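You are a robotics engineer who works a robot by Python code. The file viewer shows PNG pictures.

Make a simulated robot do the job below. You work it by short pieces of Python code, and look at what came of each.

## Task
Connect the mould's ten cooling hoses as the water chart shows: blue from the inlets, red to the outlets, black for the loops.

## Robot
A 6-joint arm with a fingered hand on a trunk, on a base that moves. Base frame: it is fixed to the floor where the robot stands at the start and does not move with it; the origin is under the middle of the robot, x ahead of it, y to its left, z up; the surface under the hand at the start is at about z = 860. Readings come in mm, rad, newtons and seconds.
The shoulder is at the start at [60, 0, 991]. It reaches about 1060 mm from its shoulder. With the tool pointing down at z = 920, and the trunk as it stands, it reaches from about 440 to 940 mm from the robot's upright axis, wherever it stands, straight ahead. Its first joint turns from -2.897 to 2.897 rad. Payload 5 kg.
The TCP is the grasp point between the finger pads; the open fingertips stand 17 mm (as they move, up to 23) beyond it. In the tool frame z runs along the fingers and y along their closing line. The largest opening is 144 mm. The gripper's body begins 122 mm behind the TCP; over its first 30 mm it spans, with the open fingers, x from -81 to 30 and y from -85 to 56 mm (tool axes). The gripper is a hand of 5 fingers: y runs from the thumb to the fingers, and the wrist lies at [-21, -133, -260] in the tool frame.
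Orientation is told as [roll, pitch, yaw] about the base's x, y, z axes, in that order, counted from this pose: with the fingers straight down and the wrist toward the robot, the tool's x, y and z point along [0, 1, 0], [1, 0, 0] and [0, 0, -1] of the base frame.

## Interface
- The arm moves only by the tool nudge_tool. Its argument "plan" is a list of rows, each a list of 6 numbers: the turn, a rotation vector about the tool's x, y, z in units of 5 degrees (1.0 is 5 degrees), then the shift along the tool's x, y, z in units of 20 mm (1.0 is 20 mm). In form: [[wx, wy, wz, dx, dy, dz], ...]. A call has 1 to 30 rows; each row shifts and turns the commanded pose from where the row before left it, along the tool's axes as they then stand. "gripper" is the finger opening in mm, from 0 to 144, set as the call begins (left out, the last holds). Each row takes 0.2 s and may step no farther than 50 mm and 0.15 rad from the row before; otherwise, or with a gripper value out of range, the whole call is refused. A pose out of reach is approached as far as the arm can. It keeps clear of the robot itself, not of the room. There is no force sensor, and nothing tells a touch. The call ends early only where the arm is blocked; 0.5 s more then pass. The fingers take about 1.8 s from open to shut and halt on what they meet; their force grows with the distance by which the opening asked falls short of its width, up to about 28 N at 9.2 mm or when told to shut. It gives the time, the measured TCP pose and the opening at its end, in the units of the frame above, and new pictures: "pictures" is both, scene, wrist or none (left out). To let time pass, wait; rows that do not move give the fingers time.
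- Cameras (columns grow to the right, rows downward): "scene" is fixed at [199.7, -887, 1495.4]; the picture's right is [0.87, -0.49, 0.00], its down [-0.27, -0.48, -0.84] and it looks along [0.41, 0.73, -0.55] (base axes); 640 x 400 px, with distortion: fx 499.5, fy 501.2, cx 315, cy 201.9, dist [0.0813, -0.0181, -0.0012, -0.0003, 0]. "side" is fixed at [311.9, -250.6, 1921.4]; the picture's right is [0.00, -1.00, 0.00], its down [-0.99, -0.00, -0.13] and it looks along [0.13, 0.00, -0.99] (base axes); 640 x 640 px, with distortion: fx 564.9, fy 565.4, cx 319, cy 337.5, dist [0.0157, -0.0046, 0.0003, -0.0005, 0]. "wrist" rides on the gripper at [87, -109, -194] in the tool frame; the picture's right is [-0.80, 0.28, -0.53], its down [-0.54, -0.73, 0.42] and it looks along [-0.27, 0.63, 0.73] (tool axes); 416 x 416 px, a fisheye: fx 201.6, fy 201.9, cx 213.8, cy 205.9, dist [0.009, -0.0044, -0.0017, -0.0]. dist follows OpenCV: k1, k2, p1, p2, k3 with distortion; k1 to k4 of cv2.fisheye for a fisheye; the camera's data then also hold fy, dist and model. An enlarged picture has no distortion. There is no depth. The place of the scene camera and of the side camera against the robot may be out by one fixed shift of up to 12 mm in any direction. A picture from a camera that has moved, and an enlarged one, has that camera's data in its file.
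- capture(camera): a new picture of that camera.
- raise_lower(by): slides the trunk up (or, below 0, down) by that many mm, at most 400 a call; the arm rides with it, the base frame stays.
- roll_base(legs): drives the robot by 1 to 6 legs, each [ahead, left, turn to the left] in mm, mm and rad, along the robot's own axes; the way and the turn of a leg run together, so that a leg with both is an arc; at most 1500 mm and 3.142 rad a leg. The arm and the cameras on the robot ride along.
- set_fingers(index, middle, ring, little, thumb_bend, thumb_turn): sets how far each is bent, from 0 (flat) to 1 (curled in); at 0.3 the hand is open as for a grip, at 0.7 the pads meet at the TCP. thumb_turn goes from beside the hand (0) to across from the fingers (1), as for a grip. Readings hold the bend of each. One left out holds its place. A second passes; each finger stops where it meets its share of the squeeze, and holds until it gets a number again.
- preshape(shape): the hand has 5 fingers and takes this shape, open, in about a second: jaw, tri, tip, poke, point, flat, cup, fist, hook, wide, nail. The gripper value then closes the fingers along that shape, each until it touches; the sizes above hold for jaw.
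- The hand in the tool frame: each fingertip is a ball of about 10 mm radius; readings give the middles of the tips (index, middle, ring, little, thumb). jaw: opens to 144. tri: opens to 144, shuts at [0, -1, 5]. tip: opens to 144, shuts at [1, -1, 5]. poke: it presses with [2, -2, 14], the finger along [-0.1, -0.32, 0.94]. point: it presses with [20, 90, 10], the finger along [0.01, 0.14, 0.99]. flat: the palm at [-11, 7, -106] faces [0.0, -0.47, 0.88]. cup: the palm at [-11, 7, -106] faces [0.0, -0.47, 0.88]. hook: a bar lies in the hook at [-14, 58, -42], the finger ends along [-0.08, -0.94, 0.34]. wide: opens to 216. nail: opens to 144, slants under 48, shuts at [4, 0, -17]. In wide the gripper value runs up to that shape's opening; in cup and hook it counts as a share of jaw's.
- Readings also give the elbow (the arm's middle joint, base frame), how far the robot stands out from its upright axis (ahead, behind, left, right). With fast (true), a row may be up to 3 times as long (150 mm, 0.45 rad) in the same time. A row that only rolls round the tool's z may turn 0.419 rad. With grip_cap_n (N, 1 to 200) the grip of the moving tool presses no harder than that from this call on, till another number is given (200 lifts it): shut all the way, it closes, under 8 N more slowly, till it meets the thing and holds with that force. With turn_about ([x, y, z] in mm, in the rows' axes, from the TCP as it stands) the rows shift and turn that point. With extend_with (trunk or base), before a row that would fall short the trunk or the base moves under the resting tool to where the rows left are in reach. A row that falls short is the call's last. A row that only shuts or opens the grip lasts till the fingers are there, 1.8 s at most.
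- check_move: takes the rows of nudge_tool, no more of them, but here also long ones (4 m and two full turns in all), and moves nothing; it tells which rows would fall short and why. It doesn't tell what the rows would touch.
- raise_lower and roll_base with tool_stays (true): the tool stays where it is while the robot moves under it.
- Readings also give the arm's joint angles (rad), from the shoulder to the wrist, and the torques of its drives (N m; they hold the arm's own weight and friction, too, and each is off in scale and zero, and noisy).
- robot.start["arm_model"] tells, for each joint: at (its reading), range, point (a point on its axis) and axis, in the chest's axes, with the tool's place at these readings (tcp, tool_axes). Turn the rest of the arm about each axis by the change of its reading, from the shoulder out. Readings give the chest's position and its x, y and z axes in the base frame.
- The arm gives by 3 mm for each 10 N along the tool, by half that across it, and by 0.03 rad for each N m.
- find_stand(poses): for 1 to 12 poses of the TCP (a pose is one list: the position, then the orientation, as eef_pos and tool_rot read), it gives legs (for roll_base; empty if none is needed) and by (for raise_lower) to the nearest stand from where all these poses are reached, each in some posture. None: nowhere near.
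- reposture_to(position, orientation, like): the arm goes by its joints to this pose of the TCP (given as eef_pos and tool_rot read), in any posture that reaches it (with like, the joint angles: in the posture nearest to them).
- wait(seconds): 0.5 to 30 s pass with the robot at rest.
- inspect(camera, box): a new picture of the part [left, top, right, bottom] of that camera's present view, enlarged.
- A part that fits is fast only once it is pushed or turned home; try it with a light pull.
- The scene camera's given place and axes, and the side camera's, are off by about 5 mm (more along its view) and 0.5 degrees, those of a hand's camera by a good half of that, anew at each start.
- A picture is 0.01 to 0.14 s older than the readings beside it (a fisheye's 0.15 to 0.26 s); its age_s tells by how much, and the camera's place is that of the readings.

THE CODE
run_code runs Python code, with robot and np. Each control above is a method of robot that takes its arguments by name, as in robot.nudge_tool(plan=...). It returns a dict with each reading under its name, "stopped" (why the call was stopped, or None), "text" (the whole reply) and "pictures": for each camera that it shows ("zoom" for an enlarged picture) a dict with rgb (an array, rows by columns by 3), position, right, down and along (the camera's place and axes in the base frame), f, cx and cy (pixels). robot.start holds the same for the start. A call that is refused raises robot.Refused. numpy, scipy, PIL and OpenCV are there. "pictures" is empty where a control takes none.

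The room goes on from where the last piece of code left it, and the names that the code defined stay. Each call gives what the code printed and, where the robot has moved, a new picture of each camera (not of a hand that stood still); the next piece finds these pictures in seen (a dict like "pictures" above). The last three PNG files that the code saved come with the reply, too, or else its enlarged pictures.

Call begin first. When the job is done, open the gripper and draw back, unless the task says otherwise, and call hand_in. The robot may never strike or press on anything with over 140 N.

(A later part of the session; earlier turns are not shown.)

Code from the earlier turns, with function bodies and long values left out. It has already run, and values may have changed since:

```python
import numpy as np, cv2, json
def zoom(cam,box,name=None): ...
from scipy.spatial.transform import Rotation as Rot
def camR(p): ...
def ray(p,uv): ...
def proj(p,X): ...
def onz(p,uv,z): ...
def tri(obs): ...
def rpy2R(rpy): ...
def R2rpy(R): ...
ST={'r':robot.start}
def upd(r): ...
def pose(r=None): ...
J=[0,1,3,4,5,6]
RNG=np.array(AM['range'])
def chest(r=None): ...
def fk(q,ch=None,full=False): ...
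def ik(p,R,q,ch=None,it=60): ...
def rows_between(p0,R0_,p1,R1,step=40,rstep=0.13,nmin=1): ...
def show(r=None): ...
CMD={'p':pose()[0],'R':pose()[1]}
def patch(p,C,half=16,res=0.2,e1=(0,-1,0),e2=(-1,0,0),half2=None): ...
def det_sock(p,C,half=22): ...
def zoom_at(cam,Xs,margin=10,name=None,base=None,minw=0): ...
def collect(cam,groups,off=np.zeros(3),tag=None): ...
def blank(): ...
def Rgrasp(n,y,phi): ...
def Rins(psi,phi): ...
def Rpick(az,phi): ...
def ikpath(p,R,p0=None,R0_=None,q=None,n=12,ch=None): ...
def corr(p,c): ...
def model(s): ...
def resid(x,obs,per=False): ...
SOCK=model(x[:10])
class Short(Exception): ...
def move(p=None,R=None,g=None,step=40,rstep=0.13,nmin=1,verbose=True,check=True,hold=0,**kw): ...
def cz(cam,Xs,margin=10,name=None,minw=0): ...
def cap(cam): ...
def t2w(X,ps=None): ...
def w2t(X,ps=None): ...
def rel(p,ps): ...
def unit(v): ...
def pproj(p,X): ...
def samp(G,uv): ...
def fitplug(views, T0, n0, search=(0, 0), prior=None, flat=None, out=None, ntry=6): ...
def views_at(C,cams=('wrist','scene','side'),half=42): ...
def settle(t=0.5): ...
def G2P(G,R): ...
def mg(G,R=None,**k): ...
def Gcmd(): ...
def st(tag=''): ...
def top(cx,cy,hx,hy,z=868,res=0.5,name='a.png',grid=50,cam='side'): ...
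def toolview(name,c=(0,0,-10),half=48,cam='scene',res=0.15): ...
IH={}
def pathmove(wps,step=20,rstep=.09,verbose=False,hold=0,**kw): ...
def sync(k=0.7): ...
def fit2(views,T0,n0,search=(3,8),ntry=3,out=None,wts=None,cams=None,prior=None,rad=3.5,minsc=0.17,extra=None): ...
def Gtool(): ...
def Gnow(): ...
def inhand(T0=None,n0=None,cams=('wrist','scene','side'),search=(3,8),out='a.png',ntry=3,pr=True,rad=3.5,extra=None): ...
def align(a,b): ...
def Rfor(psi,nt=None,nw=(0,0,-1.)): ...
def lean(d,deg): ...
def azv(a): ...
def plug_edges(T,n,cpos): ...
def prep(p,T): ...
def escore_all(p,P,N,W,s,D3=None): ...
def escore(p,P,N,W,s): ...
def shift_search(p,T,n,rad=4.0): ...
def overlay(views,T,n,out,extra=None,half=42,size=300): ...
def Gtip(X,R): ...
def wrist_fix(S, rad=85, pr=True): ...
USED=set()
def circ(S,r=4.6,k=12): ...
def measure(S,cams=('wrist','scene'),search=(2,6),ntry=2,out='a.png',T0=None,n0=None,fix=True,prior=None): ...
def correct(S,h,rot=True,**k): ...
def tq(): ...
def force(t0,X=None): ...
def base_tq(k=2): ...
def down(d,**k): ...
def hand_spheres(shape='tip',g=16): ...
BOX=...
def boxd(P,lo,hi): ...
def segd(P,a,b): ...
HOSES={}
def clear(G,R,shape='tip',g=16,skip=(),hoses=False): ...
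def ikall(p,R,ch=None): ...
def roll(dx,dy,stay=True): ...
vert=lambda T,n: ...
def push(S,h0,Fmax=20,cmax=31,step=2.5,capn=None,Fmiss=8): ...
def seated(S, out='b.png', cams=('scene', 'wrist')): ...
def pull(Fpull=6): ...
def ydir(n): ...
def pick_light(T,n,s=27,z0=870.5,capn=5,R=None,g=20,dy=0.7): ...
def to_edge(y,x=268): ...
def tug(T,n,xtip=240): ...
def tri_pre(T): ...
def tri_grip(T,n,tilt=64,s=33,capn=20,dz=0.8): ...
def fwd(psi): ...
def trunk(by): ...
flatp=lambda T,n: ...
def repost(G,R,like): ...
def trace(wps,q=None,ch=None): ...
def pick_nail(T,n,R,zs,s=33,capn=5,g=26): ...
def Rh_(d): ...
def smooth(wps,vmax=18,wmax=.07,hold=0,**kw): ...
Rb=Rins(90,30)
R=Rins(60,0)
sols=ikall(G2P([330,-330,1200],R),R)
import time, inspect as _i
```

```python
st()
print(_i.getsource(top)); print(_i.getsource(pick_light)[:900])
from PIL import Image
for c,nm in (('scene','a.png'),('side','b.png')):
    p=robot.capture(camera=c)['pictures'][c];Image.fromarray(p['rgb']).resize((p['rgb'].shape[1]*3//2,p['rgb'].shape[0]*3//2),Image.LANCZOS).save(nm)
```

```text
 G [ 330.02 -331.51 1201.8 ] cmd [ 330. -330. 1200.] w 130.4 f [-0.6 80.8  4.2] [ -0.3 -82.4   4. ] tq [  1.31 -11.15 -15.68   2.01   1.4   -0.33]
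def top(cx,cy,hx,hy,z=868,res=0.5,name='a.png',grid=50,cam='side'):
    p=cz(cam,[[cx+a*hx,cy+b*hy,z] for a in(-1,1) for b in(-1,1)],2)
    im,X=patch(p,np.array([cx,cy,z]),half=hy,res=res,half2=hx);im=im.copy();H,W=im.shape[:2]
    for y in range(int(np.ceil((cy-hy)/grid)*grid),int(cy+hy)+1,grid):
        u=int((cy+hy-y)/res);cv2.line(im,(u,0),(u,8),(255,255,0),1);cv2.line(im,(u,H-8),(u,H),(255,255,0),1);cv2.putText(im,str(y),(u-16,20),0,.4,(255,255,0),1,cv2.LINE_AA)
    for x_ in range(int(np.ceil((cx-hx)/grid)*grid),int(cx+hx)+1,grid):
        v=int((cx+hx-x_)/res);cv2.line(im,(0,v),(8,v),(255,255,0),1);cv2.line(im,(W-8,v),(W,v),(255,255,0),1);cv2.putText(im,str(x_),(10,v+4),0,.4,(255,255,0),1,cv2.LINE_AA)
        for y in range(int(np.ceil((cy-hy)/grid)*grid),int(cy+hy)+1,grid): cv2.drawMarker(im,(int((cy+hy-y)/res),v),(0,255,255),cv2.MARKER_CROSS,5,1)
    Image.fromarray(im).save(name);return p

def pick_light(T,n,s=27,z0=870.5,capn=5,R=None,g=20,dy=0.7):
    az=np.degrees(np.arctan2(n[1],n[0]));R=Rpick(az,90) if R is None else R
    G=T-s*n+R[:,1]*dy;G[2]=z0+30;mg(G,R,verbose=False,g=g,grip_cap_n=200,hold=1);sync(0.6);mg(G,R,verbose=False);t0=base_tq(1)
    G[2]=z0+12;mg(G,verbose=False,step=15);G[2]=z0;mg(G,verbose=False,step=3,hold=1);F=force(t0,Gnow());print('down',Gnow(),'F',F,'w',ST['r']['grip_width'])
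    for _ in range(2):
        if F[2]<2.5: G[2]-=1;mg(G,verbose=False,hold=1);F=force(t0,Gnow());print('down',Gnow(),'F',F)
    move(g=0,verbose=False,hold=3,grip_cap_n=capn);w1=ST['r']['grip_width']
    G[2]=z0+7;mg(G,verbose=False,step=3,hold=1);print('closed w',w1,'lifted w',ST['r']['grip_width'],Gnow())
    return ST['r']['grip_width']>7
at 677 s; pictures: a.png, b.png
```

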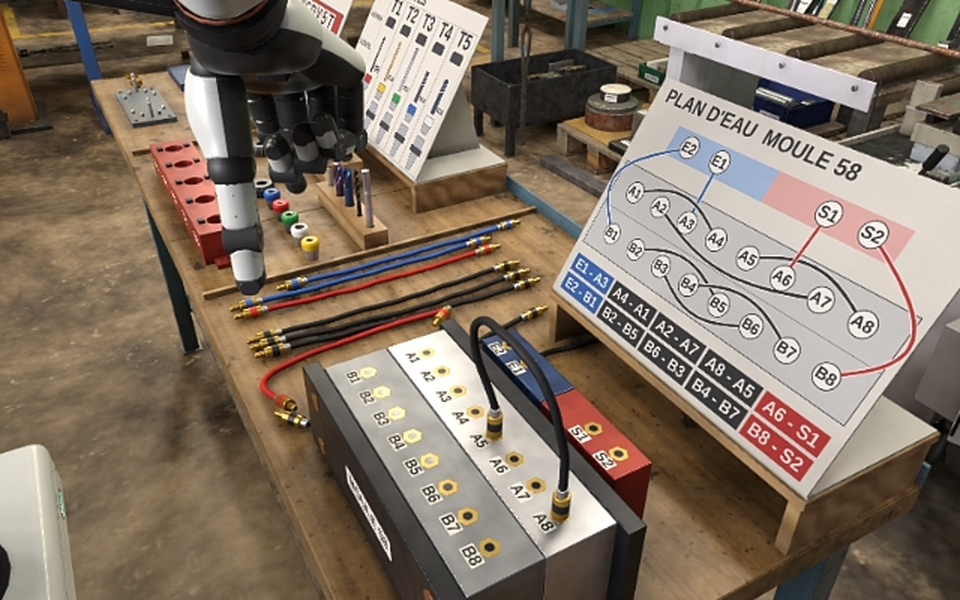

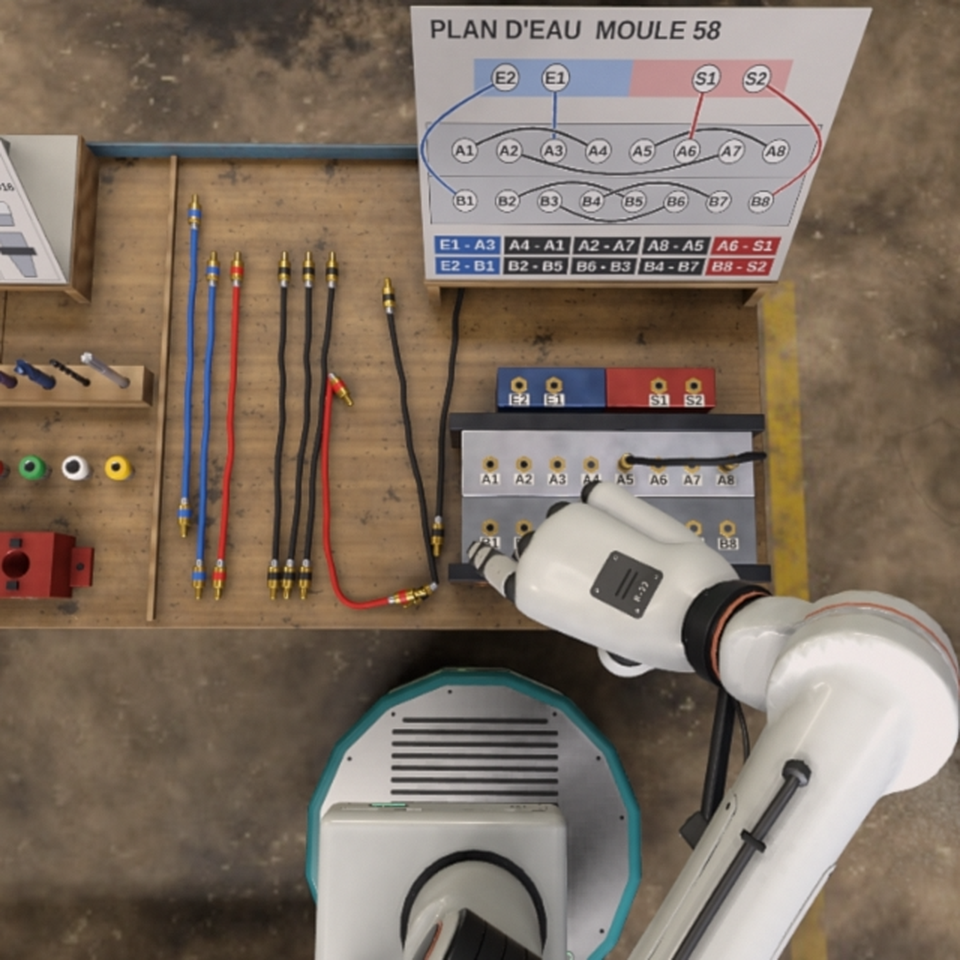

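```python
top(390,-50,110,200,res=0.4,name='a.png');top(700,-50,190,200,res=0.5,name='b.png')
p=cz('scene',[[300,130,868],[450,130,868],[300,-230,868],[450,-230,868]],5,'c.png')
```

```text
at 683 s; pictures: a.png, b.png, c.png
```

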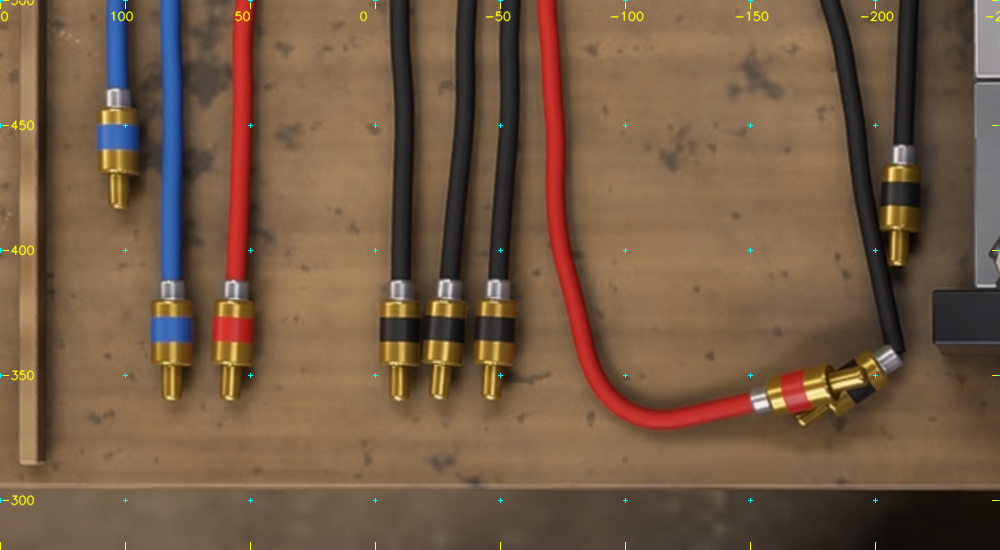

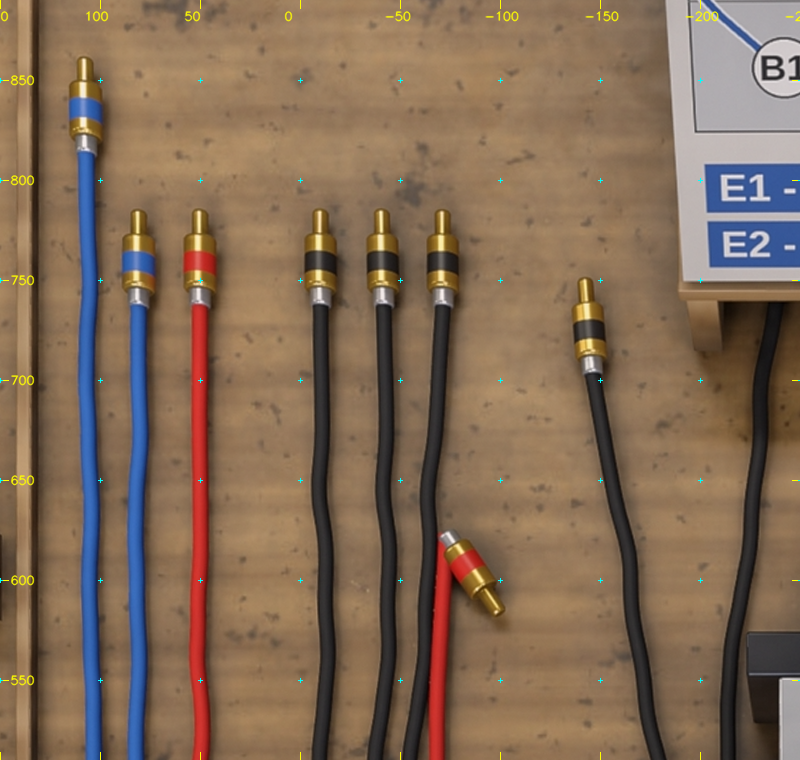

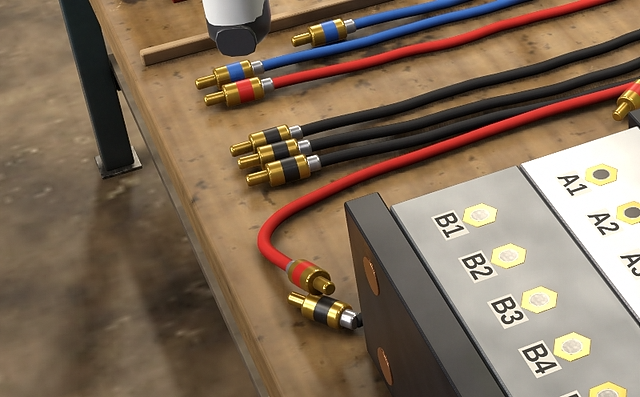

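```python
print(BOX); print(HOSES.keys())
print(np.round(hand_spheres('tip',14)[:40],0))
U0=set(USED)
def ctab(k,used,phis=(-25,0,25,40,55),psis=(-90,-45,0,30,60,90,105,135,180),s=35,g=15):
    global USED
    USED=set(used);G=SOCK[k]+[0,0,s-14]
    for ph in phis: print(ph,[ (ps,list(clear(G,Rins(ps,ph),'tip',g).items())[0]) for ps in psis])
    USED=set(U0)
ctab('A6',['A5','A7','A8'])
```

```text
{'table': ([304, -627, 815], [918, 900, 860]), 'mould': ([358, -584, 860], [549, -227, 971]), 'manifold': ([557, -529, 860], [602, -281, 971]), 'stand': ([717, -600, 860], [900, -197, 947]), 'rack': ([300, 165, 860], [918, 900, 990])}
dict_keys([])
[[   0.  -17.    4.   10.]
 [   0.  -21.   -6.   11.]
 [   0.  -24.  -16.   12.]
 [   0.  -28.  -26.   13.]
 [   0.  -32.  -36.   13.]
 [   0.  -35.  -45.   14.]
 [   0.  -39.  -55.   14.]
 [   0.  -42.  -64.   15.]
 [   0.  -46.  -74.   15.]
 [   1.  -49.  -84.   17.]
 [   1.  -52.  -95.   19.]
 [   2.  -55. -105.   21.]
 [   1.  -57. -115.   22.]
 [   1.  -58. -125.   24.]
 [   0.  -60. -135.   25.]
 [   4.  -20.   14.    4.]
 [  -4.  -20.   14.    4.]
 [   0.   16.    5.   10.]
 [   2.   23.   -6.   10.]
 [   3.   29.  -16.   11.]
 [   4.   35.  -26.   11.]
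 [   6.   41.  -35.   12.]
 [   8.   46.  -45.   12.]
 [   9.   48.  -55.   12.]
 [  10.   50.  -65.   13.]
 [  12.   52.  -75.   13.]
 [  14.   53.  -85.   14.]
 [  15.   55.  -95.   14.]
 [   4.   19.   14.    4.]
 [  -4.   19.   14.    4.]
 [ -12.   -5.  -67.   10.]
 [ -14.    2.  -57.   10.]
 [ -17.   10.  -47.   11.]
 [ -18.   21.  -46.   11.]
 [ -19.   31.  -46.   12.]
 [ -20.   42.  -45.   12.]
 [ -19.   45.  -56.   12.]
 [ -18.   47.  -66.   13.]
 [ -16.   50.  -77.   13.]
 [ -15.   52.  -87.   14.]]
-25 [(-90, ('A7', -3)), (-45, ('A7', 6)), (0, ('mould', 8)), (30, ('mould', 8)), (60, ('A7', -3)), (90, ('A5', -3)), (105, ('A5', -5)), (135, ('A5', 6)), (180, ('mould', 8))]
0 [(-90, ('A7', -4)), (-45, ('mould', 9)), (0, ('mould', 9)), (30, ('mould', 9)), (60, ('A5', 2)), (90, ('A5', -4)), (105, ('A7', 0)), (135, ('mould', 9)), (180, ('mould', 9))]
25 [(-90, ('A7', -1)), (-45, ('A5', 2)), (0, ('mould', 8)), (30, ('mould', 8)), (60, ('A5', -7)), (90, ('A5', -1)), (105, ('A7', -4)), (135, ('A7', 2)), (180, ('mould', 8))]
40 [(-90, ('A7', 0)), (-45, ('A5', -5)), (0, ('mould', 8)), (30, ('A5', 4)), (60, ('A5', -11)), (90, ('A5', 0)), (105, ('A7', -4)), (135, ('A7', -5)), (180, ('mould', 8))]
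55 [(-90, ('A7', 0)), (-45, ('A5', -13)), (0, ('mould', 9)), (30, ('A5', 1)), (60, ('A5', -13)), (90, ('A5', 0)), (105, ('A7', -3)), (135, ('A7', -13)), (180, ('mould', 9))]
at 683 s; pictures: none, as the robot has not moved
```

```python
def CH(bx,by,z): return (np.array([bx,by,z],float),np.eye(3))
def margin(q):
    lo=RNG[:,0].copy();lo[1]=-0.40
    m=np.minimum(q-lo,RNG[:,1]-q)[J];m[2]=min(m[2],q[3]-0.35)
    return m.min()
def sols(G,R,ch):
    return [q for q in ikall(G2P(np.array(G,float),R),R,ch) if abs(q[0])<1.6]
tests={'E A 65/35':([290,-460,815],Rins(65,35)),'E A 90/30':([290,-460,815],Rins(90,30)),'F 0/30':([490,-460,992],Rins(0,30)),'F man 0/30':([581,-466,992],Rins(0,30)),'D 0/50':([490,-460,992],Rins(0,50)),'D 30/50':([490,-460,992],Rins(30,50)),'B':([275,0,862],Rpick(180,60))}
for k,(G,R) in tests.items():
    print(k)
    for bx,dy,z in [(-240,0,990),(-240,250,990),(-240,-250,990),(-120,0,1100),(-120,250,1100),(-240,250,1150)]:
        print('   ',bx,dy,z,[(np.round(q[J],2).tolist(),round(margin(q),2)) for q in sols(G,R,CH(bx,G[1]+dy,z))])
```

```text
E A 65/35
    -240 0 990 [([0.21, -0.06, 2.55, -1.3, -0.59, 0.22], np.float64(0.02))]
    -240 250 990 [([0.82, 0.25, 2.16, -1.67, -1.05, 0.39], np.float64(0.4)), ([0.82, 0.25, 2.16, 0.91, 1.05, 2.96], np.float64(0.04))]
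    -240 -250 990 [([-0.57, 0.06, 2.41, 0.4, -0.22, -1.09], np.float64(0.16)), ([-0.57, 0.06, 2.41, -2.85, 0.22, 1.94], np.float64(0.01))]
    -120 0 1100 []
    -120 250 1100 [([1.07, 0.39, 2.38, -1.58, -1.06, -0.09], np.float64(0.19)), ([1.07, 0.39, 2.38, 0.99, 1.06, 2.48], np.float64(0.19))]
    -240 250 1150 [([0.82, 0.63, 2.13, -1.39, -0.96, -0.1], np.float64(0.43)), ([0.82, 0.63, 2.13, 1.24, 0.96, 2.53], np.float64(0.43))]
E A 90/30
    -240 0 990 [([0.36, 0.12, 2.3, -1.74, -1.04, 0.49], np.float64(0.26))]
    -240 250 990 [([0.82, 0.44, 1.84, -1.88, -1.47, 0.55], np.float64(0.73)), ([0.82, 0.44, 1.84, 0.41, 1.47, 2.84], np.float64(0.16))]
    -240 -250 990 [([-0.32, 0.1, 2.32, -1.5, -0.54, 0.52], np.float64(0.25)), ([-0.32, 0.1, 2.32, 1.37, 0.54, -2.9], np.float64(0.1))]
    -120 0 1100 []
    -120 250 1100 [([1.02, 0.51, 2.1, -1.95, -1.31, 0.14], np.float64(0.47)), ([1.02, 0.51, 2.1, 0.45, 1.31, 2.55], np.float64(0.45))]
    -240 250 1150 [([0.82, 0.75, 1.82, -1.86, -1.24, 0.22], np.float64(0.74)), ([0.82, 0.75, 1.82, 0.6, 1.24, 2.68], np.float64(0.33))]
F 0/30
    -240 0 990 [([-0.21, 0.31, 1.56, -1.04, 0.95, 0.2], np.float64(0.71)), ([-0.21, 0.31, 1.56, 2.6, -0.95, -2.43], np.float64(0.26))]
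    -240 250 990 [([0.25, 0.32, 1.54, -0.64, 0.64, -0.27], np.float64(0.72))]
    -240 -250 990 [([-0.6, 0.62, 1.1, -1.21, 1.41, 0.24], np.float64(0.75)), ([-0.6, 0.62, 1.1, 2.74, -1.41, -2.1], np.float64(0.13))]
    -120 0 1100 [([-0.27, 0.12, 2.09, -1.31, 0.76, 0.72], np.float64(0.47)), ([-0.27, 0.12, 2.09, 2.23, -0.76, -2.02], np.float64(0.47))]
    -120 250 1100 [([0.31, 0.13, 2.08, -1.02, 0.28, 0.29], np.float64(0.49)), ([0.31, 0.13, 2.08, 2.26, -0.28, -2.71], np.float64(0.29))]
    -240 250 1150 [([0.25, 0.49, 1.72, -1.09, 0.33, 0.38], np.float64(0.85)), ([0.25, 0.49, 1.72, 2.22, -0.33, -2.59], np.float64(0.41))]
F man 0/30
    -240 0 990 [([-0.18, 0.58, 1.16, -0.98, 1.04, 0.03], np.float64(0.81)), ([-0.18, 0.58, 1.16, 2.72, -1.04, -2.55], np.float64(0.14))]
    -240 250 990 [([0.21, 0.6, 1.14, -0.64, 0.79, -0.36], np.float64(0.79))]
    -240 -250 990 [([-0.53, 1.06, 0.36, -1.21, 1.63, -0.12], np.float64(0.01)), ([-0.53, 1.22, 0.05, -1.26, 1.77, -0.27], np.float64(-0.3))]
    -120 0 1100 [([-0.22, 0.34, 1.8, -1.23, 0.76, 0.59], np.float64(0.74)), ([-0.22, 0.34, 1.8, 2.31, -0.76, -2.16], np.float64(0.56))]
    -120 250 1100 [([0.26, 0.35, 1.78, -0.91, 0.37, 0.16], np.float64(0.75)), ([0.26, 0.35, 1.78, 2.42, -0.37, -2.79], np.float64(0.21))]
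    -240 250 1150 [([0.21, 0.72, 1.34, -0.85, 0.47, 0.07], np.float64(0.99)), ([0.21, 0.72, 1.34, 2.53, -0.47, -2.83], np.float64(0.17))]
D 0/50
    -240 0 990 [([-0.34, 0.41, 1.56, -1.49, 1.19, 0.29], np.float64(0.81)), ([-0.34, 0.41, 1.56, 2.3, -1.19, -2.2], np.float64(0.56))]
    -240 250 990 [([0.11, 0.33, 1.67, -1.41, 0.71, 0.27], np.float64(0.73)), ([0.11, 0.33, 1.67, 2.09, -0.71, -2.5], np.float64(0.5))]
    -240 -250 990 [([-0.69, 0.81, 0.92, -1.56, 1.69, 0.05], np.float64(0.57)), ([-0.69, 0.81, 0.92, 2.61, -1.69, -2.07], np.float64(0.25))]
    -120 0 1100 [([-0.43, 0.27, 2.05, -1.67, 1.14, 0.75], np.float64(0.51)), ([-0.43, 0.27, 2.05, 2.09, -1.14, -1.77], np.float64(0.51))]
    -120 250 1100 [([0.14, 0.18, 2.17, 1.51, -0.65, -1.87], np.float64(0.39)), ([0.14, 0.18, 2.17, -1.96, 0.65, 0.93], np.float64(0.4))]
    -240 250 1150 [([0.11, 0.54, 1.79, 1.59, -0.67, -1.92], np.float64(0.78)), ([0.11, 0.54, 1.79, -1.9, 0.67, 0.88], np.float64(0.78))]
D 30/50
    -240 0 990 [([-0.21, 0.14, 1.91, -1.45, 0.49, 0.33], np.float64(0.54)), ([-0.21, 0.14, 1.91, 1.94, -0.49, -2.56], np.float64(0.44))]
    -240 250 990 [([0.32, 0.18, 1.86, -2.56, -0.09, 1.48], np.float64(0.3)), ([0.32, 0.18, 1.87, 0.54, 0.09, -1.71], np.float64(0.58))]
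    -240 -250 990 [([-0.65, 0.43, 1.53, -1.44, 0.97, 0.25], np.float64(0.83)), ([-0.65, 0.43, 1.53, 2.22, -0.97, -2.37], np.float64(0.63))]
    -120 0 1100 [([-0.28, 0.02, 2.37, 1.33, -0.59, -1.77], np.float64(0.19)), ([-0.28, 0.02, 2.37, -2.12, 0.59, 1.07], np.float64(0.19))]
    -120 250 1100 [([0.42, 0.07, 2.32, -0.36, -0.35, -0.66], np.float64(0.25)), ([0.42, 0.07, 2.32, 2.61, 0.35, 2.3], np.float64(0.25))]
    -240 250 1150 [([0.32, 0.42, 1.99, -0.05, -0.35, -0.91], np.float64(0.58))]
B
    -240 0 990 [([0.21, 0.65, 1.44, -1.91, -2.07, 2.12], np.float64(0.79)), ([0.21, 0.65, 1.44, -0.17, 2.07, -2.42], np.float64(0.58))]
    -240 250 990 [([0.56, 0.96, 0.9, -1.64, -2.72, 2.39], np.float64(0.14))]
    -240 -250 990 [([-0.19, 0.64, 1.45, -1.86, -1.77, 2.25], np.float64(0.75)), ([-0.19, 0.64, 1.45, 0.19, 1.77, -1.99], np.float64(1.01))]
    -120 0 1100 [([0.27, 0.56, 1.92, -2.15, -1.63, 1.68], np.float64(0.65)), ([0.27, 0.56, 1.92, 0.02, 1.63, -2.43], np.float64(0.57))]
    -120 250 1100 [([0.67, 0.8, 1.47, -2.24, -2.02, 1.68], np.float64(0.62)), ([0.67, 0.8, 1.48, -0.44, 2.01, -2.81], np.float64(0.2))]
    -240 250 1150 [([0.56, 1.17, 0.91, -2.02, -2.26, 1.96], np.float64(0.56)), ([0.56, 1.17, 0.92, -0.51, 2.26, -2.82], np.float64(0.18))]
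at 683 s; pictures: none, as the robot has not moved
```

```python
def simpath(wps,q,ch,p0=None,R0_=None,dr=.2,dp=80):
    # follow Cartesian path by IK; returns final q, min margin, min |q6|, max joint step per unit
    q=np.array(q,float)
    if p0 is None: p0,R0_=fk(q,ch)
    mm=9;s6=9;Q=[]
    for G_,R_ in wps:
        R_=R0_ if R_ is None else R_;p=G2P(np.array(G_,float),R_);rv=Rot.from_matrix(R0_.T@R_).as_rotvec()
        n=int(max(1,np.ceil(np.linalg.norm(rv)/dr),np.ceil(np.linalg.norm(p-p0)/dp)))
        for s in np.linspace(0,1,n+1)[1:]:
            q,e=ik(p0+(p-p0)*s,R0_@Rot.from_rotvec(rv*s).as_matrix(),q,ch,it=15)
            if e>2e-3: return q,-1,0,Q
            mm=min(mm,margin(q));s6=min(s6,abs(q[5]))
        p0,R0_=p,R_;Q.append(q.copy())
    return q,mm,s6,Q
def place(wps,q0=None,xs=(-250,-180,-110),dys=(-300,-150,0,150,300),zs=(990,1080,1170),top_=5,y0=None,sign=None):
    q0=np.array(ST['r']['joint angles'] if q0 is None else q0);G,R=wps[0];p=G2P(np.array(G,float),R);res=[];y0=G[1] if y0 is None else y0
    for bx in xs:
        for dy in dys:
            for z in zs:
                ch=CH(bx,y0+dy,z);q=q0.copy();q[0]=-np.arctan2(p[1]-ch[0][1],p[0]-bx);q,e=ik(p,R,q,ch,it=40)
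                if e>2e-3 or np.sign(q[5])!=np.sign(q0[5]) : continue
                m0=margin(q);qf,mm,s6,Q=simpath(wps[1:],q,ch)
                res.append((min(mm,m0,s6*1.2),bx,y0+dy,z,min(mm,m0),s6,q,qf))
    res.sort(key=lambda a:-a[0])
    for r in res[:top_]: print('  %.2f base(%d,%d,%d) m%.2f s6 %.2f'%r[:6],np.round(r[6][J],2),np.round(r[7][J],2))
    return res
t=time.time()
print('pick');place([([366,82,900],Rpick(180,90)),([366,82,870],None),([268,82,870],None),([275,82,860],Rpick(180,60)),([300,82,950],None)])
nt=np.array([np.sin(np.radians(42)),0,np.cos(np.radians(42))])
def swing(nt,G=(520,0,1260),psi1=15):
    G=np.array(G,float)
    return [(G,Rfor(ps,nt,lean(azv(d),dg))) for ps,d,dg in [(90,0,75),(72,-50,72),(48,-95,55),(28,-140,35),(psi1,-180,20)]]
print(azv(90))
print('swing');place(swing(nt));
print(time.time()-t)
```

```text
pick
  0.66 base(-250,-218,1170) m0.66 s6 0.83 [-0.28  0.74  1.55 -2.01 -1.01  1.53] [-0.26  0.89  1.27 -1.87 -1.66  2.2 ]
  0.64 base(-250,-218,1080) m0.64 s6 0.94 [-0.28  0.6   1.53 -2.06 -1.14  1.72] [-0.26  0.77  1.24 -1.82 -1.8   2.36]
  0.63 base(-250,82,1080) m0.63 s6 1.32 [ 0.23  0.58  1.56 -2.05 -1.48  1.47] [ 0.2   0.75  1.28 -1.86 -2.15  2.21]
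  0.63 base(-250,82,1170) m0.63 s6 1.15 [ 0.23  0.72  1.59 -2.06 -1.32  1.3 ] [ 0.2   0.87  1.31 -1.97 -1.95  2.02]
  0.62 base(-250,232,1170) m0.62 s6 1.37 [ 0.45  0.84  1.36 -2.09 -1.56  1.31] [ 0.41  1.01  1.05 -1.93 -2.24  2.08]
[0. 1. 0.]
swing
1.7530279159545898
at 683 s; pictures: none, as the robot has not moved
```

```python
def swing(nt,y=0,psi1=15,x=420,z=1220):
    L=[([275,y,860],Rpick(180,60)),([300,y,930],None)]
    L+=[(np.array(G,float),Rfor(ps,nt,lean(azv(d),dg))) for G,ps,d,dg in [([x-30,y,z-100],85,-8,65),([x,y,z],70,-50,62),([x+20,y,z],48,-95,52),([x+50,y,z],28,-140,35),([x+70,y,z],psi1,-180,20)]]
    return L
q0=[0.2,0.75,0,1.28,-1.86,-2.15,2.21]
r=place(swing(nt,80),q0,xs=(-250,-200,-150,-100),dys=(-300,-150,0,150,300,400),zs=(1080,1170))
for x in r[:1]:
    q,mm,s6,Q=simpath(swing(nt,80)[1:],x[6],CH(*x[1:4]))
    for q in Q: print(np.round(q[J],2))
print('insert');place([([490,-348,1200],Rfor(15,nt,lean(azv(180),20))),([490,-348,1050],None),([490,-348,1010],Rfor(15,nt)),([490,-348,985],None)],r[0][7],xs=(-250,-180,-110),dys=(0,150,300,400),zs=(1080,1170));
```

```text
-1.00 base(-250,-220,1080) m-1.00 s6 0.00 [ 0.4   1.76  0.98 -0.89 -1.81  0.07] [ 0.4   0.96  1.41  0.1  -2.86  0.36]
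  -1.00 base(-250,-220,1170) m-1.00 s6 0.00 [ 0.4   1.92  0.95 -0.82 -1.92  0.02] [ 0.4   1.03  1.56  0.58 -2.86 -0.17]
  -1.00 base(-250,-70,1080) m-1.00 s6 0.00 [ 0.64  1.71  1.08 -1.06 -1.69 -0.15] [ 0.58  0.8   1.6   0.39 -2.86  0.01]
  -1.00 base(-250,-70,1170) m-1.00 s6 0.00 [ 0.64  1.87  1.05 -0.98 -1.83 -0.18] [ 0.57  0.89  1.74  0.98 -2.86 -0.67]
  -1.00 base(-250,80,1080) m-1.00 s6 0.00 [ 0.88  1.74  1.02 -1.28 -1.51 -0.37] [ 0.85  0.8   1.61  0.3  -2.86 -0.12]
[ 0.41  1.73  0.84 -0.99 -1.64  0.11]
[ 0.46  1.8   0.23 -1.14 -1.28  0.26]
[ 0.56  1.26  0.98 -0.41 -2.12  0.44]
insert
  -1.00 base(-250,-348,1080) m-1.00 s6 0.00 [ 0.4   1.    1.41 -2.85 -2.69  2.69] [ 0.39  1.07  1.52 -2.86 -2.67  2.99]
  -1.00 base(-110,-348,1080) m-1.00 s6 0.00 [ 0.29  0.63  1.79 -2.86 -2.56  2.67] [ 0.27  0.7   1.91 -2.86 -2.55  2.97]
at 683 s; pictures: none, as the robot has not moved
```

```python
import types
used=set()
for k_,v_ in list(globals().items()):
    if isinstance(v_,types.FunctionType) and v_.__module__ in(None,'__main__',__name__ if '__name__' in globals() else ''):
        def names(co):
            s=set(co.co_names)
            for c_ in co.co_consts:
                if isinstance(c_,types.CodeType): s|=names(c_)
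            return s
        used|={n_ for n_ in names(v_.__code__) if n_ in globals() and not callable(globals()[n_]) and not isinstance(globals()[n_],types.ModuleType)}
print(sorted(used))
```

```text
['AX', 'BOX', 'CC', 'CMD', 'GT', 'Gn', 'HOSES', 'IH', 'J', 'OBS', 'POBS', 'PT', 'R0', 'RNG', 'Rh', 'Rm', 'SIG', 'SOCK', 'SOCK0', 'ST', 'T', 'TA0', 'TCP0', 'U0', 'USED', 'q0', 'r_', 'robot', 'x']
at 683 s; pictures: none, as the robot has not moved
```

```python
q0=np.array(robot.start['arm_model']['at'],float)
print(fk(np.array(ST['r']['joint angles']))[0],pose()[0])
QB=[0.2,0.75,0,1.28,-1.86,-2.15,2.21]
r=place(swing(nt,80),QB,xs=(-250,-200,-150,-100),dys=(-300,-150,0,150,300,400),zs=(1080,1170))
for x_ in r[:1]:
    q,mm,s6,Q=simpath(swing(nt,80)[1:],x_[6],CH(*x_[1:4]))
    for q in Q: print(np.round(q[J],2))
print('insert');place([([490,-348,1200],Rfor(15,nt,lean(azv(180),20))),([490,-348,1050],None),([490,-348,1010],Rfor(15,nt)),([490,-348,985],None)],r[0][7],xs=(-250,-180,-110),dys=(0,150,300,400),zs=(1080,1170));
```

```text
[ 329.85 -332.29 1206.08] [ 330.  -330.6 1205.9]
  0.38 base(-250,-220,1170) m0.46 s6 0.32 [-0.27  0.98  1.35 -1.91 -1.49  2.  ] [-0.76  0.54  1.36  2.12 -1.27 -1.83]
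  0.35 base(-250,-70,1170) m0.35 s6 0.33 [-0.03  0.93  1.46 -1.99 -1.58  1.88] [-0.55  0.28  1.73  1.9  -1.02 -1.8 ]
  0.34 base(-200,-220,1170) m0.34 s6 0.34 [-0.29  0.87  1.57 -1.9  -1.38  1.89] [-0.82  0.44  1.51  2.13 -1.33 -1.74]
  0.33 base(-250,80,1170) m0.33 s6 0.40 [ 0.21  0.96  1.39 -2.07 -1.74  1.82] [-0.27  0.13  1.93  1.63 -0.73 -1.81]
  0.26 base(-200,230,1170) m0.26 s6 0.28 [ 0.46  0.97  1.38 -2.18 -1.86  1.72] [ 0.07 -0.05  2.13  1.17 -0.41 -1.65]
[-0.26  0.92  1.26 -1.88 -1.63  2.16]
[-0.21  0.84  0.89 -1.76 -1.88  2.55]
[-0.1   0.36  1.56 -1.55 -1.2   2.03]
[-0.35  0.06  2.05 -0.46 -0.4   0.53]
[-0.68  0.24  1.84  1.52 -0.84 -1.3 ]
[-0.76  0.54  1.36  2.12 -1.27 -1.83]
insert
  0.51 base(-250,-348,1170) m0.51 s6 0.63 [-0.27  0.15  1.95  1.57 -0.73 -1.73] [-0.24  0.51  1.85  1.7  -0.63 -1.89]
  0.47 base(-250,-348,1080) m0.47 s6 0.66 [-0.27  0.07  1.82  1.86 -0.72 -2.1 ] [-0.24  0.37  1.8   2.01 -0.66 -2.23]
  0.46 base(-250,-198,1170) m0.46 s6 0.39 [ 0.06  0.11  2.    1.11 -0.43 -1.57] [ 0.05  0.48  1.9   1.31 -0.41 -1.81]
  0.42 base(-250,-198,1080) m0.42 s6 0.39 [ 0.06  0.02  1.87  1.7  -0.36 -2.23] [ 0.05  0.34  1.85  1.84 -0.39 -2.39]
  0.31 base(-110,52,1170) m0.35 s6 0.26 [ 0.73  0.02  2.11 -0.88 -0.45  0.14] [ 0.64  0.38  2.06 -0.5  -0.31 -0.45]
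at 683 s; pictures: none, as the robot has not moved
```

```python
def base_to(bx,by,z=None,stay=False):
    x_,y_,h=ST['r']['robot x, y, heading']
    if z is not None and z-ST['r']['chest position'][2]>8:
        r=upd(robot.raise_lower(by=float(z-ST['r']['chest position'][2]),tool_stays=stay));settle();CMD['p'],CMD['R']=pose()
    if np.hypot(bx-x_,by-y_)>15: roll(bx-x_,by-y_,stay)
    if z is not None and z-ST['r']['chest position'][2]<-8:
        r=upd(robot.raise_lower(by=float(z-ST['r']['chest position'][2]),tool_stays=stay));settle();CMD['p'],CMD['R']=pose()
    print('chest',ST['r']['chest position'],'G',Gnow(),'q',np.array(ST['r']['joint angles'])[J])
def sim_now(wps):
    q,mm,s6,Q=simpath(wps,ST['r']['joint angles'],chest(),*pose());print('sim margin %.2f s6 %.2f'%(mm,s6),np.round(q[J],2));return mm>0.05 and s6>0.15
base_to(-230,60,1150,False)
W=[([366,82,1000],Rpick(180,90))]
if sim_now(W): smooth(W,vmax=35,wmax=.12)
settle();sync();st()
V=views_at(np.array([363,82,868.]),('wrist','side','scene'),half=45)
T,n,sc=fit2(V,[340,82,868],[-1,0,0],search=(4,5),out='a.png',prior=flatp if 'flatp' in globals() else None);print(T,n,sc)
```

```text
base [-233.7, 56.8, -0.003] None [0.557, -0.187, 0.0, 1.684, -1.815, -2.026, 2.258]
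chest [-233.7, 60.7, 1148.2] G [ 196.81  -14.11 1307.7 ] q [ 0.56 -0.19  1.68 -1.81 -2.03  2.26]
sim margin 0.30 s6 1.49 [ 0.19  0.49  1.62 -2.04 -1.49  1.52]
 G [ 365.64   80.98 1001.3 ] cmd [ 365.43   81.84 1000.28] w 130.4 f [-0.6 80.8  4.2] [ -0.3 -82.4   4. ] tq [  1.89 -25.06 -14.44   1.77   0.08  -0.34]
[404.81 268.51   8.  ] [-0.76  0.65  0.  ] ([0.01, 0.1, 0.0], [0.0, 0.0, 0.0])
at 696 s; pictures: scene, wrist, side, a.png
```

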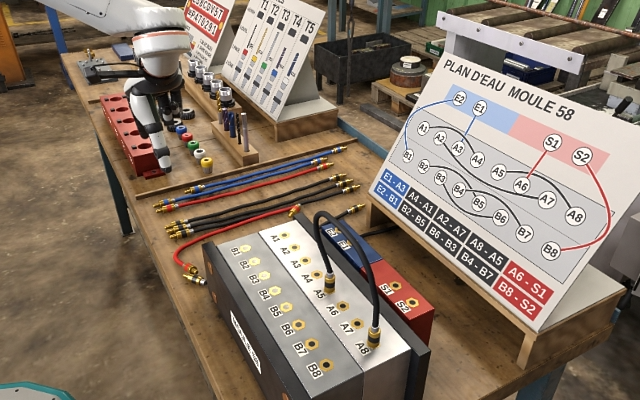

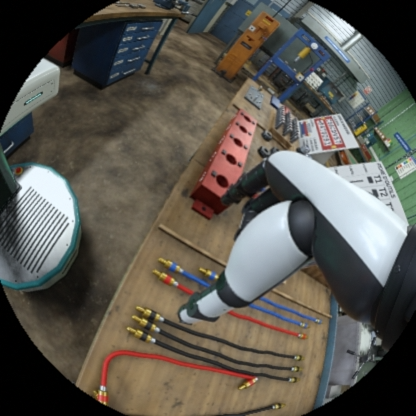

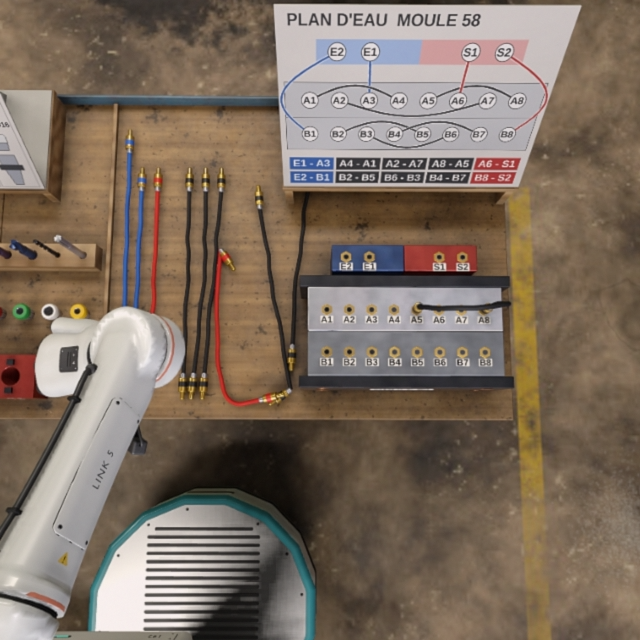

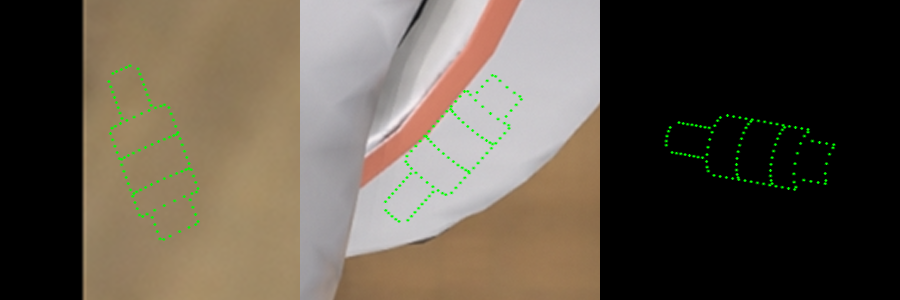

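```python
tablep=lambda T,n:0.05*(T[2]-24*n[2]-868.2)**2+5*n[2]**2
move(g=22,verbose=False,hold=1,grip_cap_n=200)
mg([366,87,925],verbose=False,step=25);settle();sync()
def lying(T0,n0,cams=('wrist','scene'),search=(4,6),out='a.png'):
    V=views_at(np.array(T0,float)-24*unit(n0),cams,half=40+search[0])
    T,n,sc=fit2(V,T0,n0,search=search,out=out,prior=tablep);print('lying',T,n,sc);return T,n
T,n=lying([340,82,868],[-1,0,0]);T2,n2=lying([340,58,868],[-1,0,0],out='b.png');st()
```

```text
lying [339.37  83.15 868.06] [-1.   -0.   -0.02] ([0.56, 0.44], [0.0, 0.0])
lying [339.24  59.7  869.01] [-1.    0.05  0.01] ([0.55, 0.47], [0.0, 0.0])
 G [367.99  85.62 925.36] cmd [367.53  86.91 924.93] w 22.5 f [ 0.5 19.3  5.3] [ -0.1 -21.8   3.8] tq [  2.07 -26.35 -13.33   1.52  -0.28  -0.38]
at 702 s; pictures: scene, wrist, side, a.png, b.png
```

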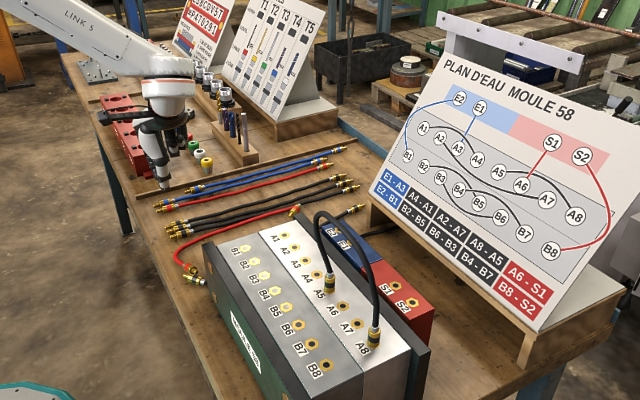

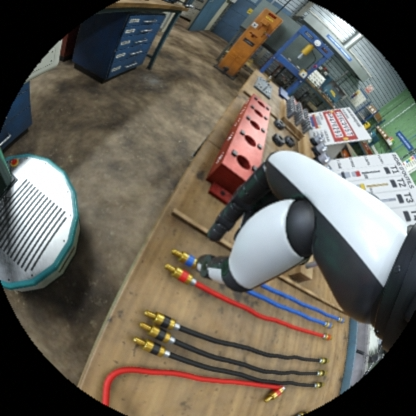

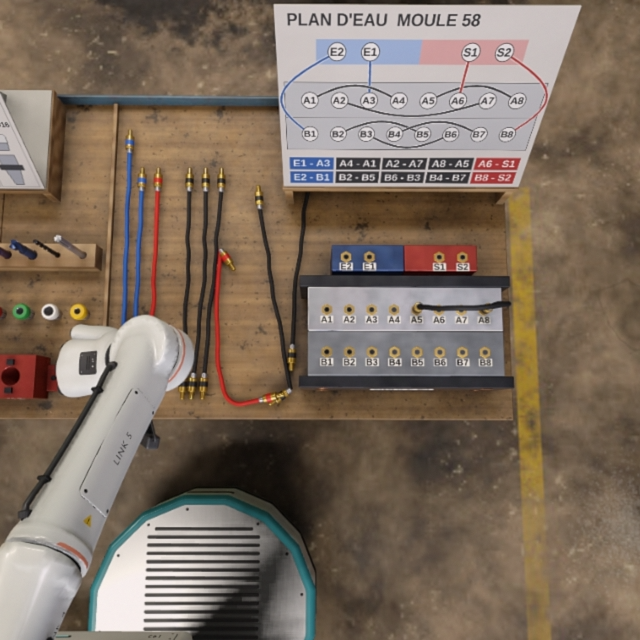

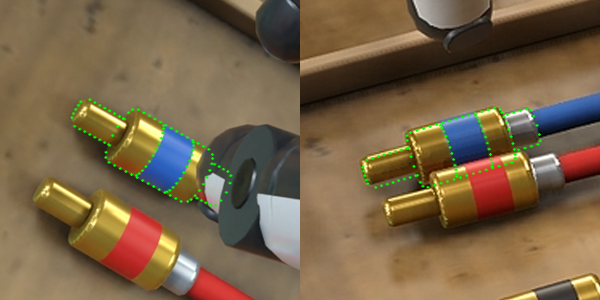

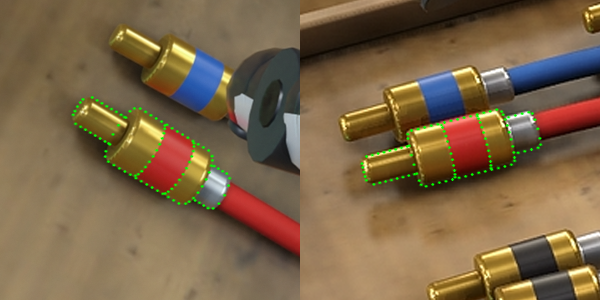

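```python
n=unit([n[0],n[1],0]);ok=pick_light(T,n,dy=7.5,g=20)
print(ok)
if ok:
    to_edge(88,x=264)
    p=cz('scene',[[220,130,868],[400,130,868],[220,20,830],[400,20,868]],5,'c.png')
    p=cz('wrist',[[220,130,868],[360,130,868],[220,20,830],[360,20,868]],5,'b.png')
```

```text
down [366.61  90.03 872.45] F [-0.9   1.33  5.96] w 21.0
closed w 9.3 lifted w 9.2 [364.06  88.11 878.89]
True
edge w 0.0
at 719 s; pictures: scene, wrist, side, c.png, b.png
```

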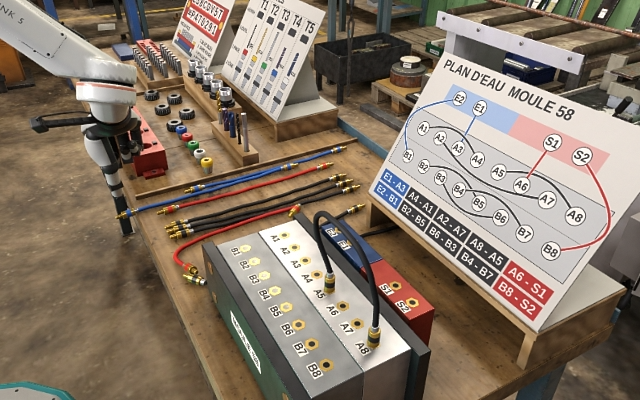

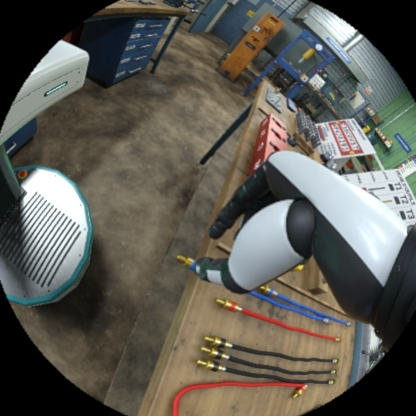

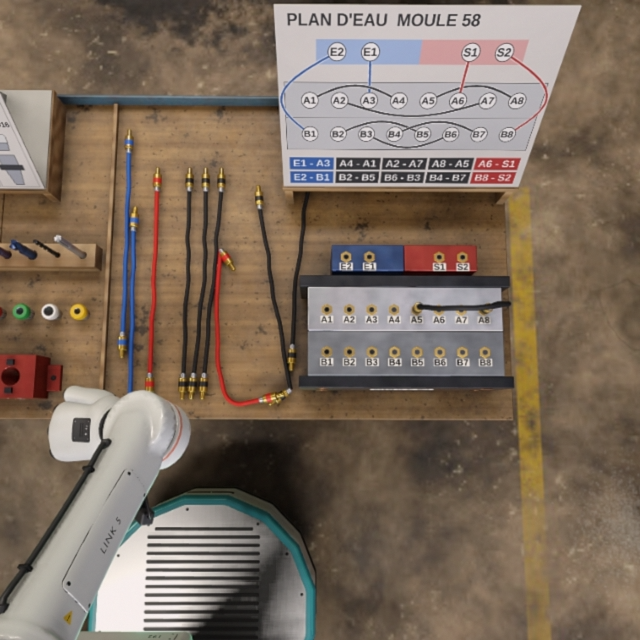

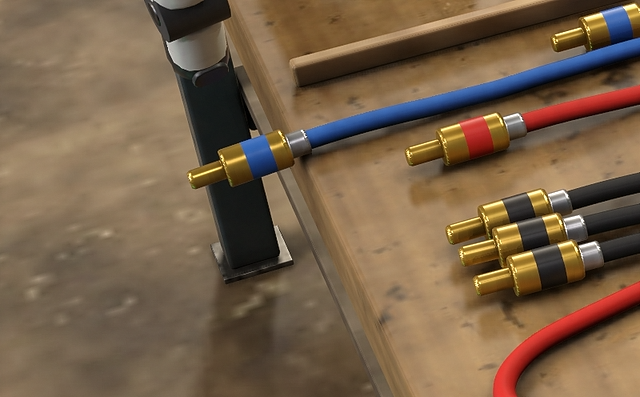

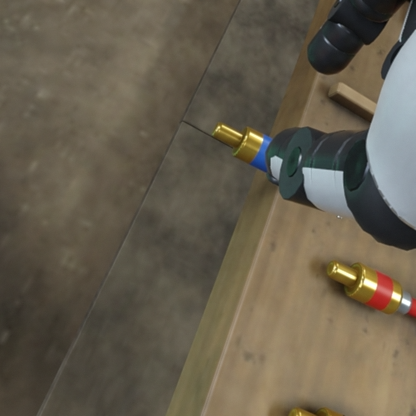

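```python
def free(T0,n0,cams=('wrist','scene'),search=(8,12),out='a.png',ntry=3,prior=None):
    V=views_at(np.array(T0,float)-24*unit(n0),cams,half=38+search[0])
    T,n,sc=fit2(V,T0,n0,search=search,out=out,ntry=ntry,prior=prior);print('plug',T,n,'droop %.0f'%np.degrees(np.arcsin(-n[2])),sc);IH['sc']=sc[0];return T,n
T,n=free([260,88,858],[-1,0,-.12],search=(12,12))
if min(IH['sc'])>.3:
    T1=tug(T,n,xtip=230)
    smooth([(T1+[55,0,55],Rpick(180,62))],vmax=30,wmax=.12);settle();sync()
    T,n=free(T1+[6,0,-14],[-1,0,-.5],search=(12,14),out='b.png')
```

```text
plug [259.87  88.53 862.85] [-1.   -0.01 -0.07] droop 4 ([0.39, 0.62], [0.0, 0.1])
tug w 9.7
plug [232.18  92.11 847.24] [-0.97  0.   -0.26] droop 15 ([0.56, 0.62], [0.2, 0.7])
at 730 s; pictures: scene, wrist, side, a.png, b.png
```

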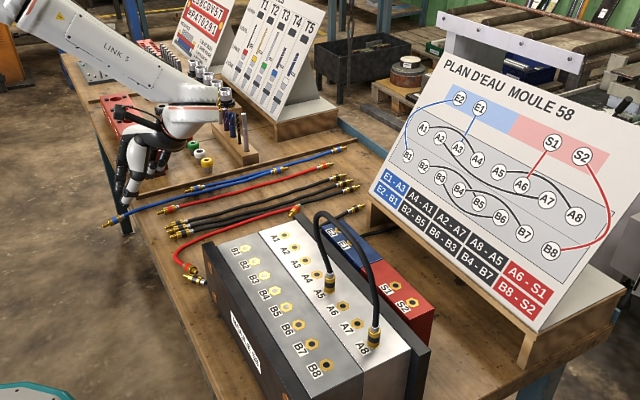

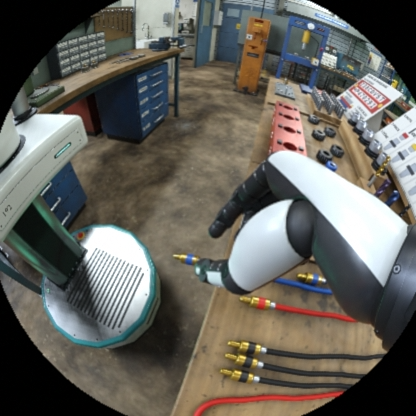

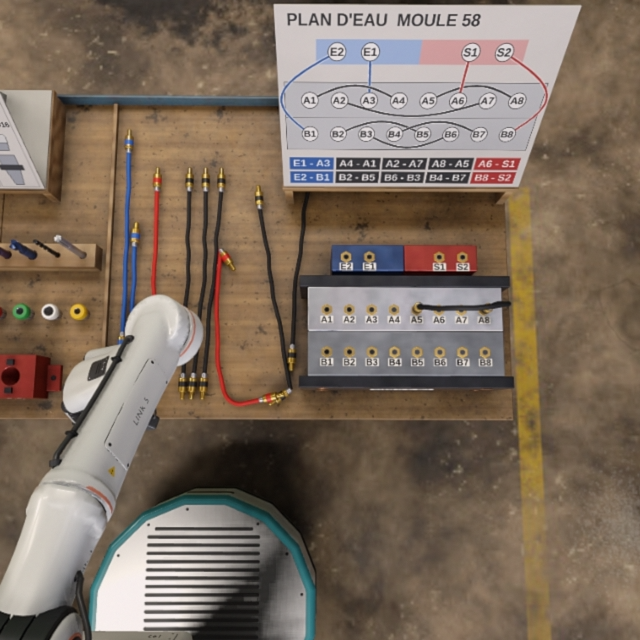

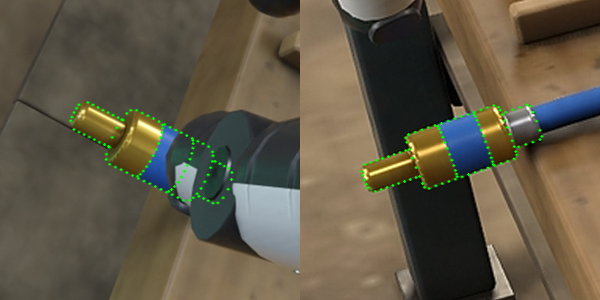

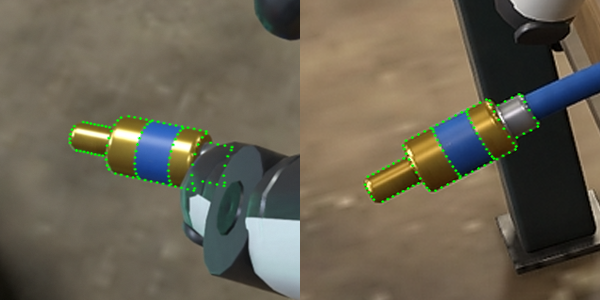

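```python
def tip_grip(T,n,tilt=56,s=32,capn=28,dz=0.0,dy=0.8):
    az=np.degrees(np.arctan2(n[1],n[0]));R=Rpick(az,tilt);G=T-s*n+R[:,1]*dy+[0,0,dz]
    print('clear',clear(G,R,'tip',28))
    mg(G+[0,0,25],R,verbose=False,g=28,hold=1);sync(.6);mg(G+[0,0,10],R,verbose=False,step=15);mg(G,verbose=False,step=4,hold=1)
    e=G-Gnow();print('err',e)
    if np.linalg.norm(e)>0.8: mg(G+e*.9,verbose=False,hold=1)
    IH['T']=w2t(T);IH['n']=n@pose()[1]
    move(g=0,verbose=False,hold=2,grip_cap_n=6);w=ST['r']['grip_width'];move(g=0,verbose=False,hold=3,grip_cap_n=capn);settle()
    f=ST['r']['fingertips'];print('w',w,ST['r']['grip_width'],f[0],f[4])
    return inhand(search=(2,8),ntry=2,cams=('wrist','scene'))
tip_grip(T,n);
```

```text
clear {'rack': 3, 'table': 5, 'mould': 153}
err [-0.3   1.5  -1.77]
w 11.2 9.6 [1.2, 13.6, 6.0] [-0.3, -16.7, 3.3]
tip [231.47  92.61 846.95] n [-0.96  0.01 -0.28] ([0.52, 0.44], [0.3, 1.0]) | tool T [21.87 -1.51 28.8 ] n [0.64 0.01 0.77] phi 39.7 s 32.3 off [ 0.8  -0.21 -0.66] w 9.6
at 736 s; pictures: scene, wrist, side, a.png
```

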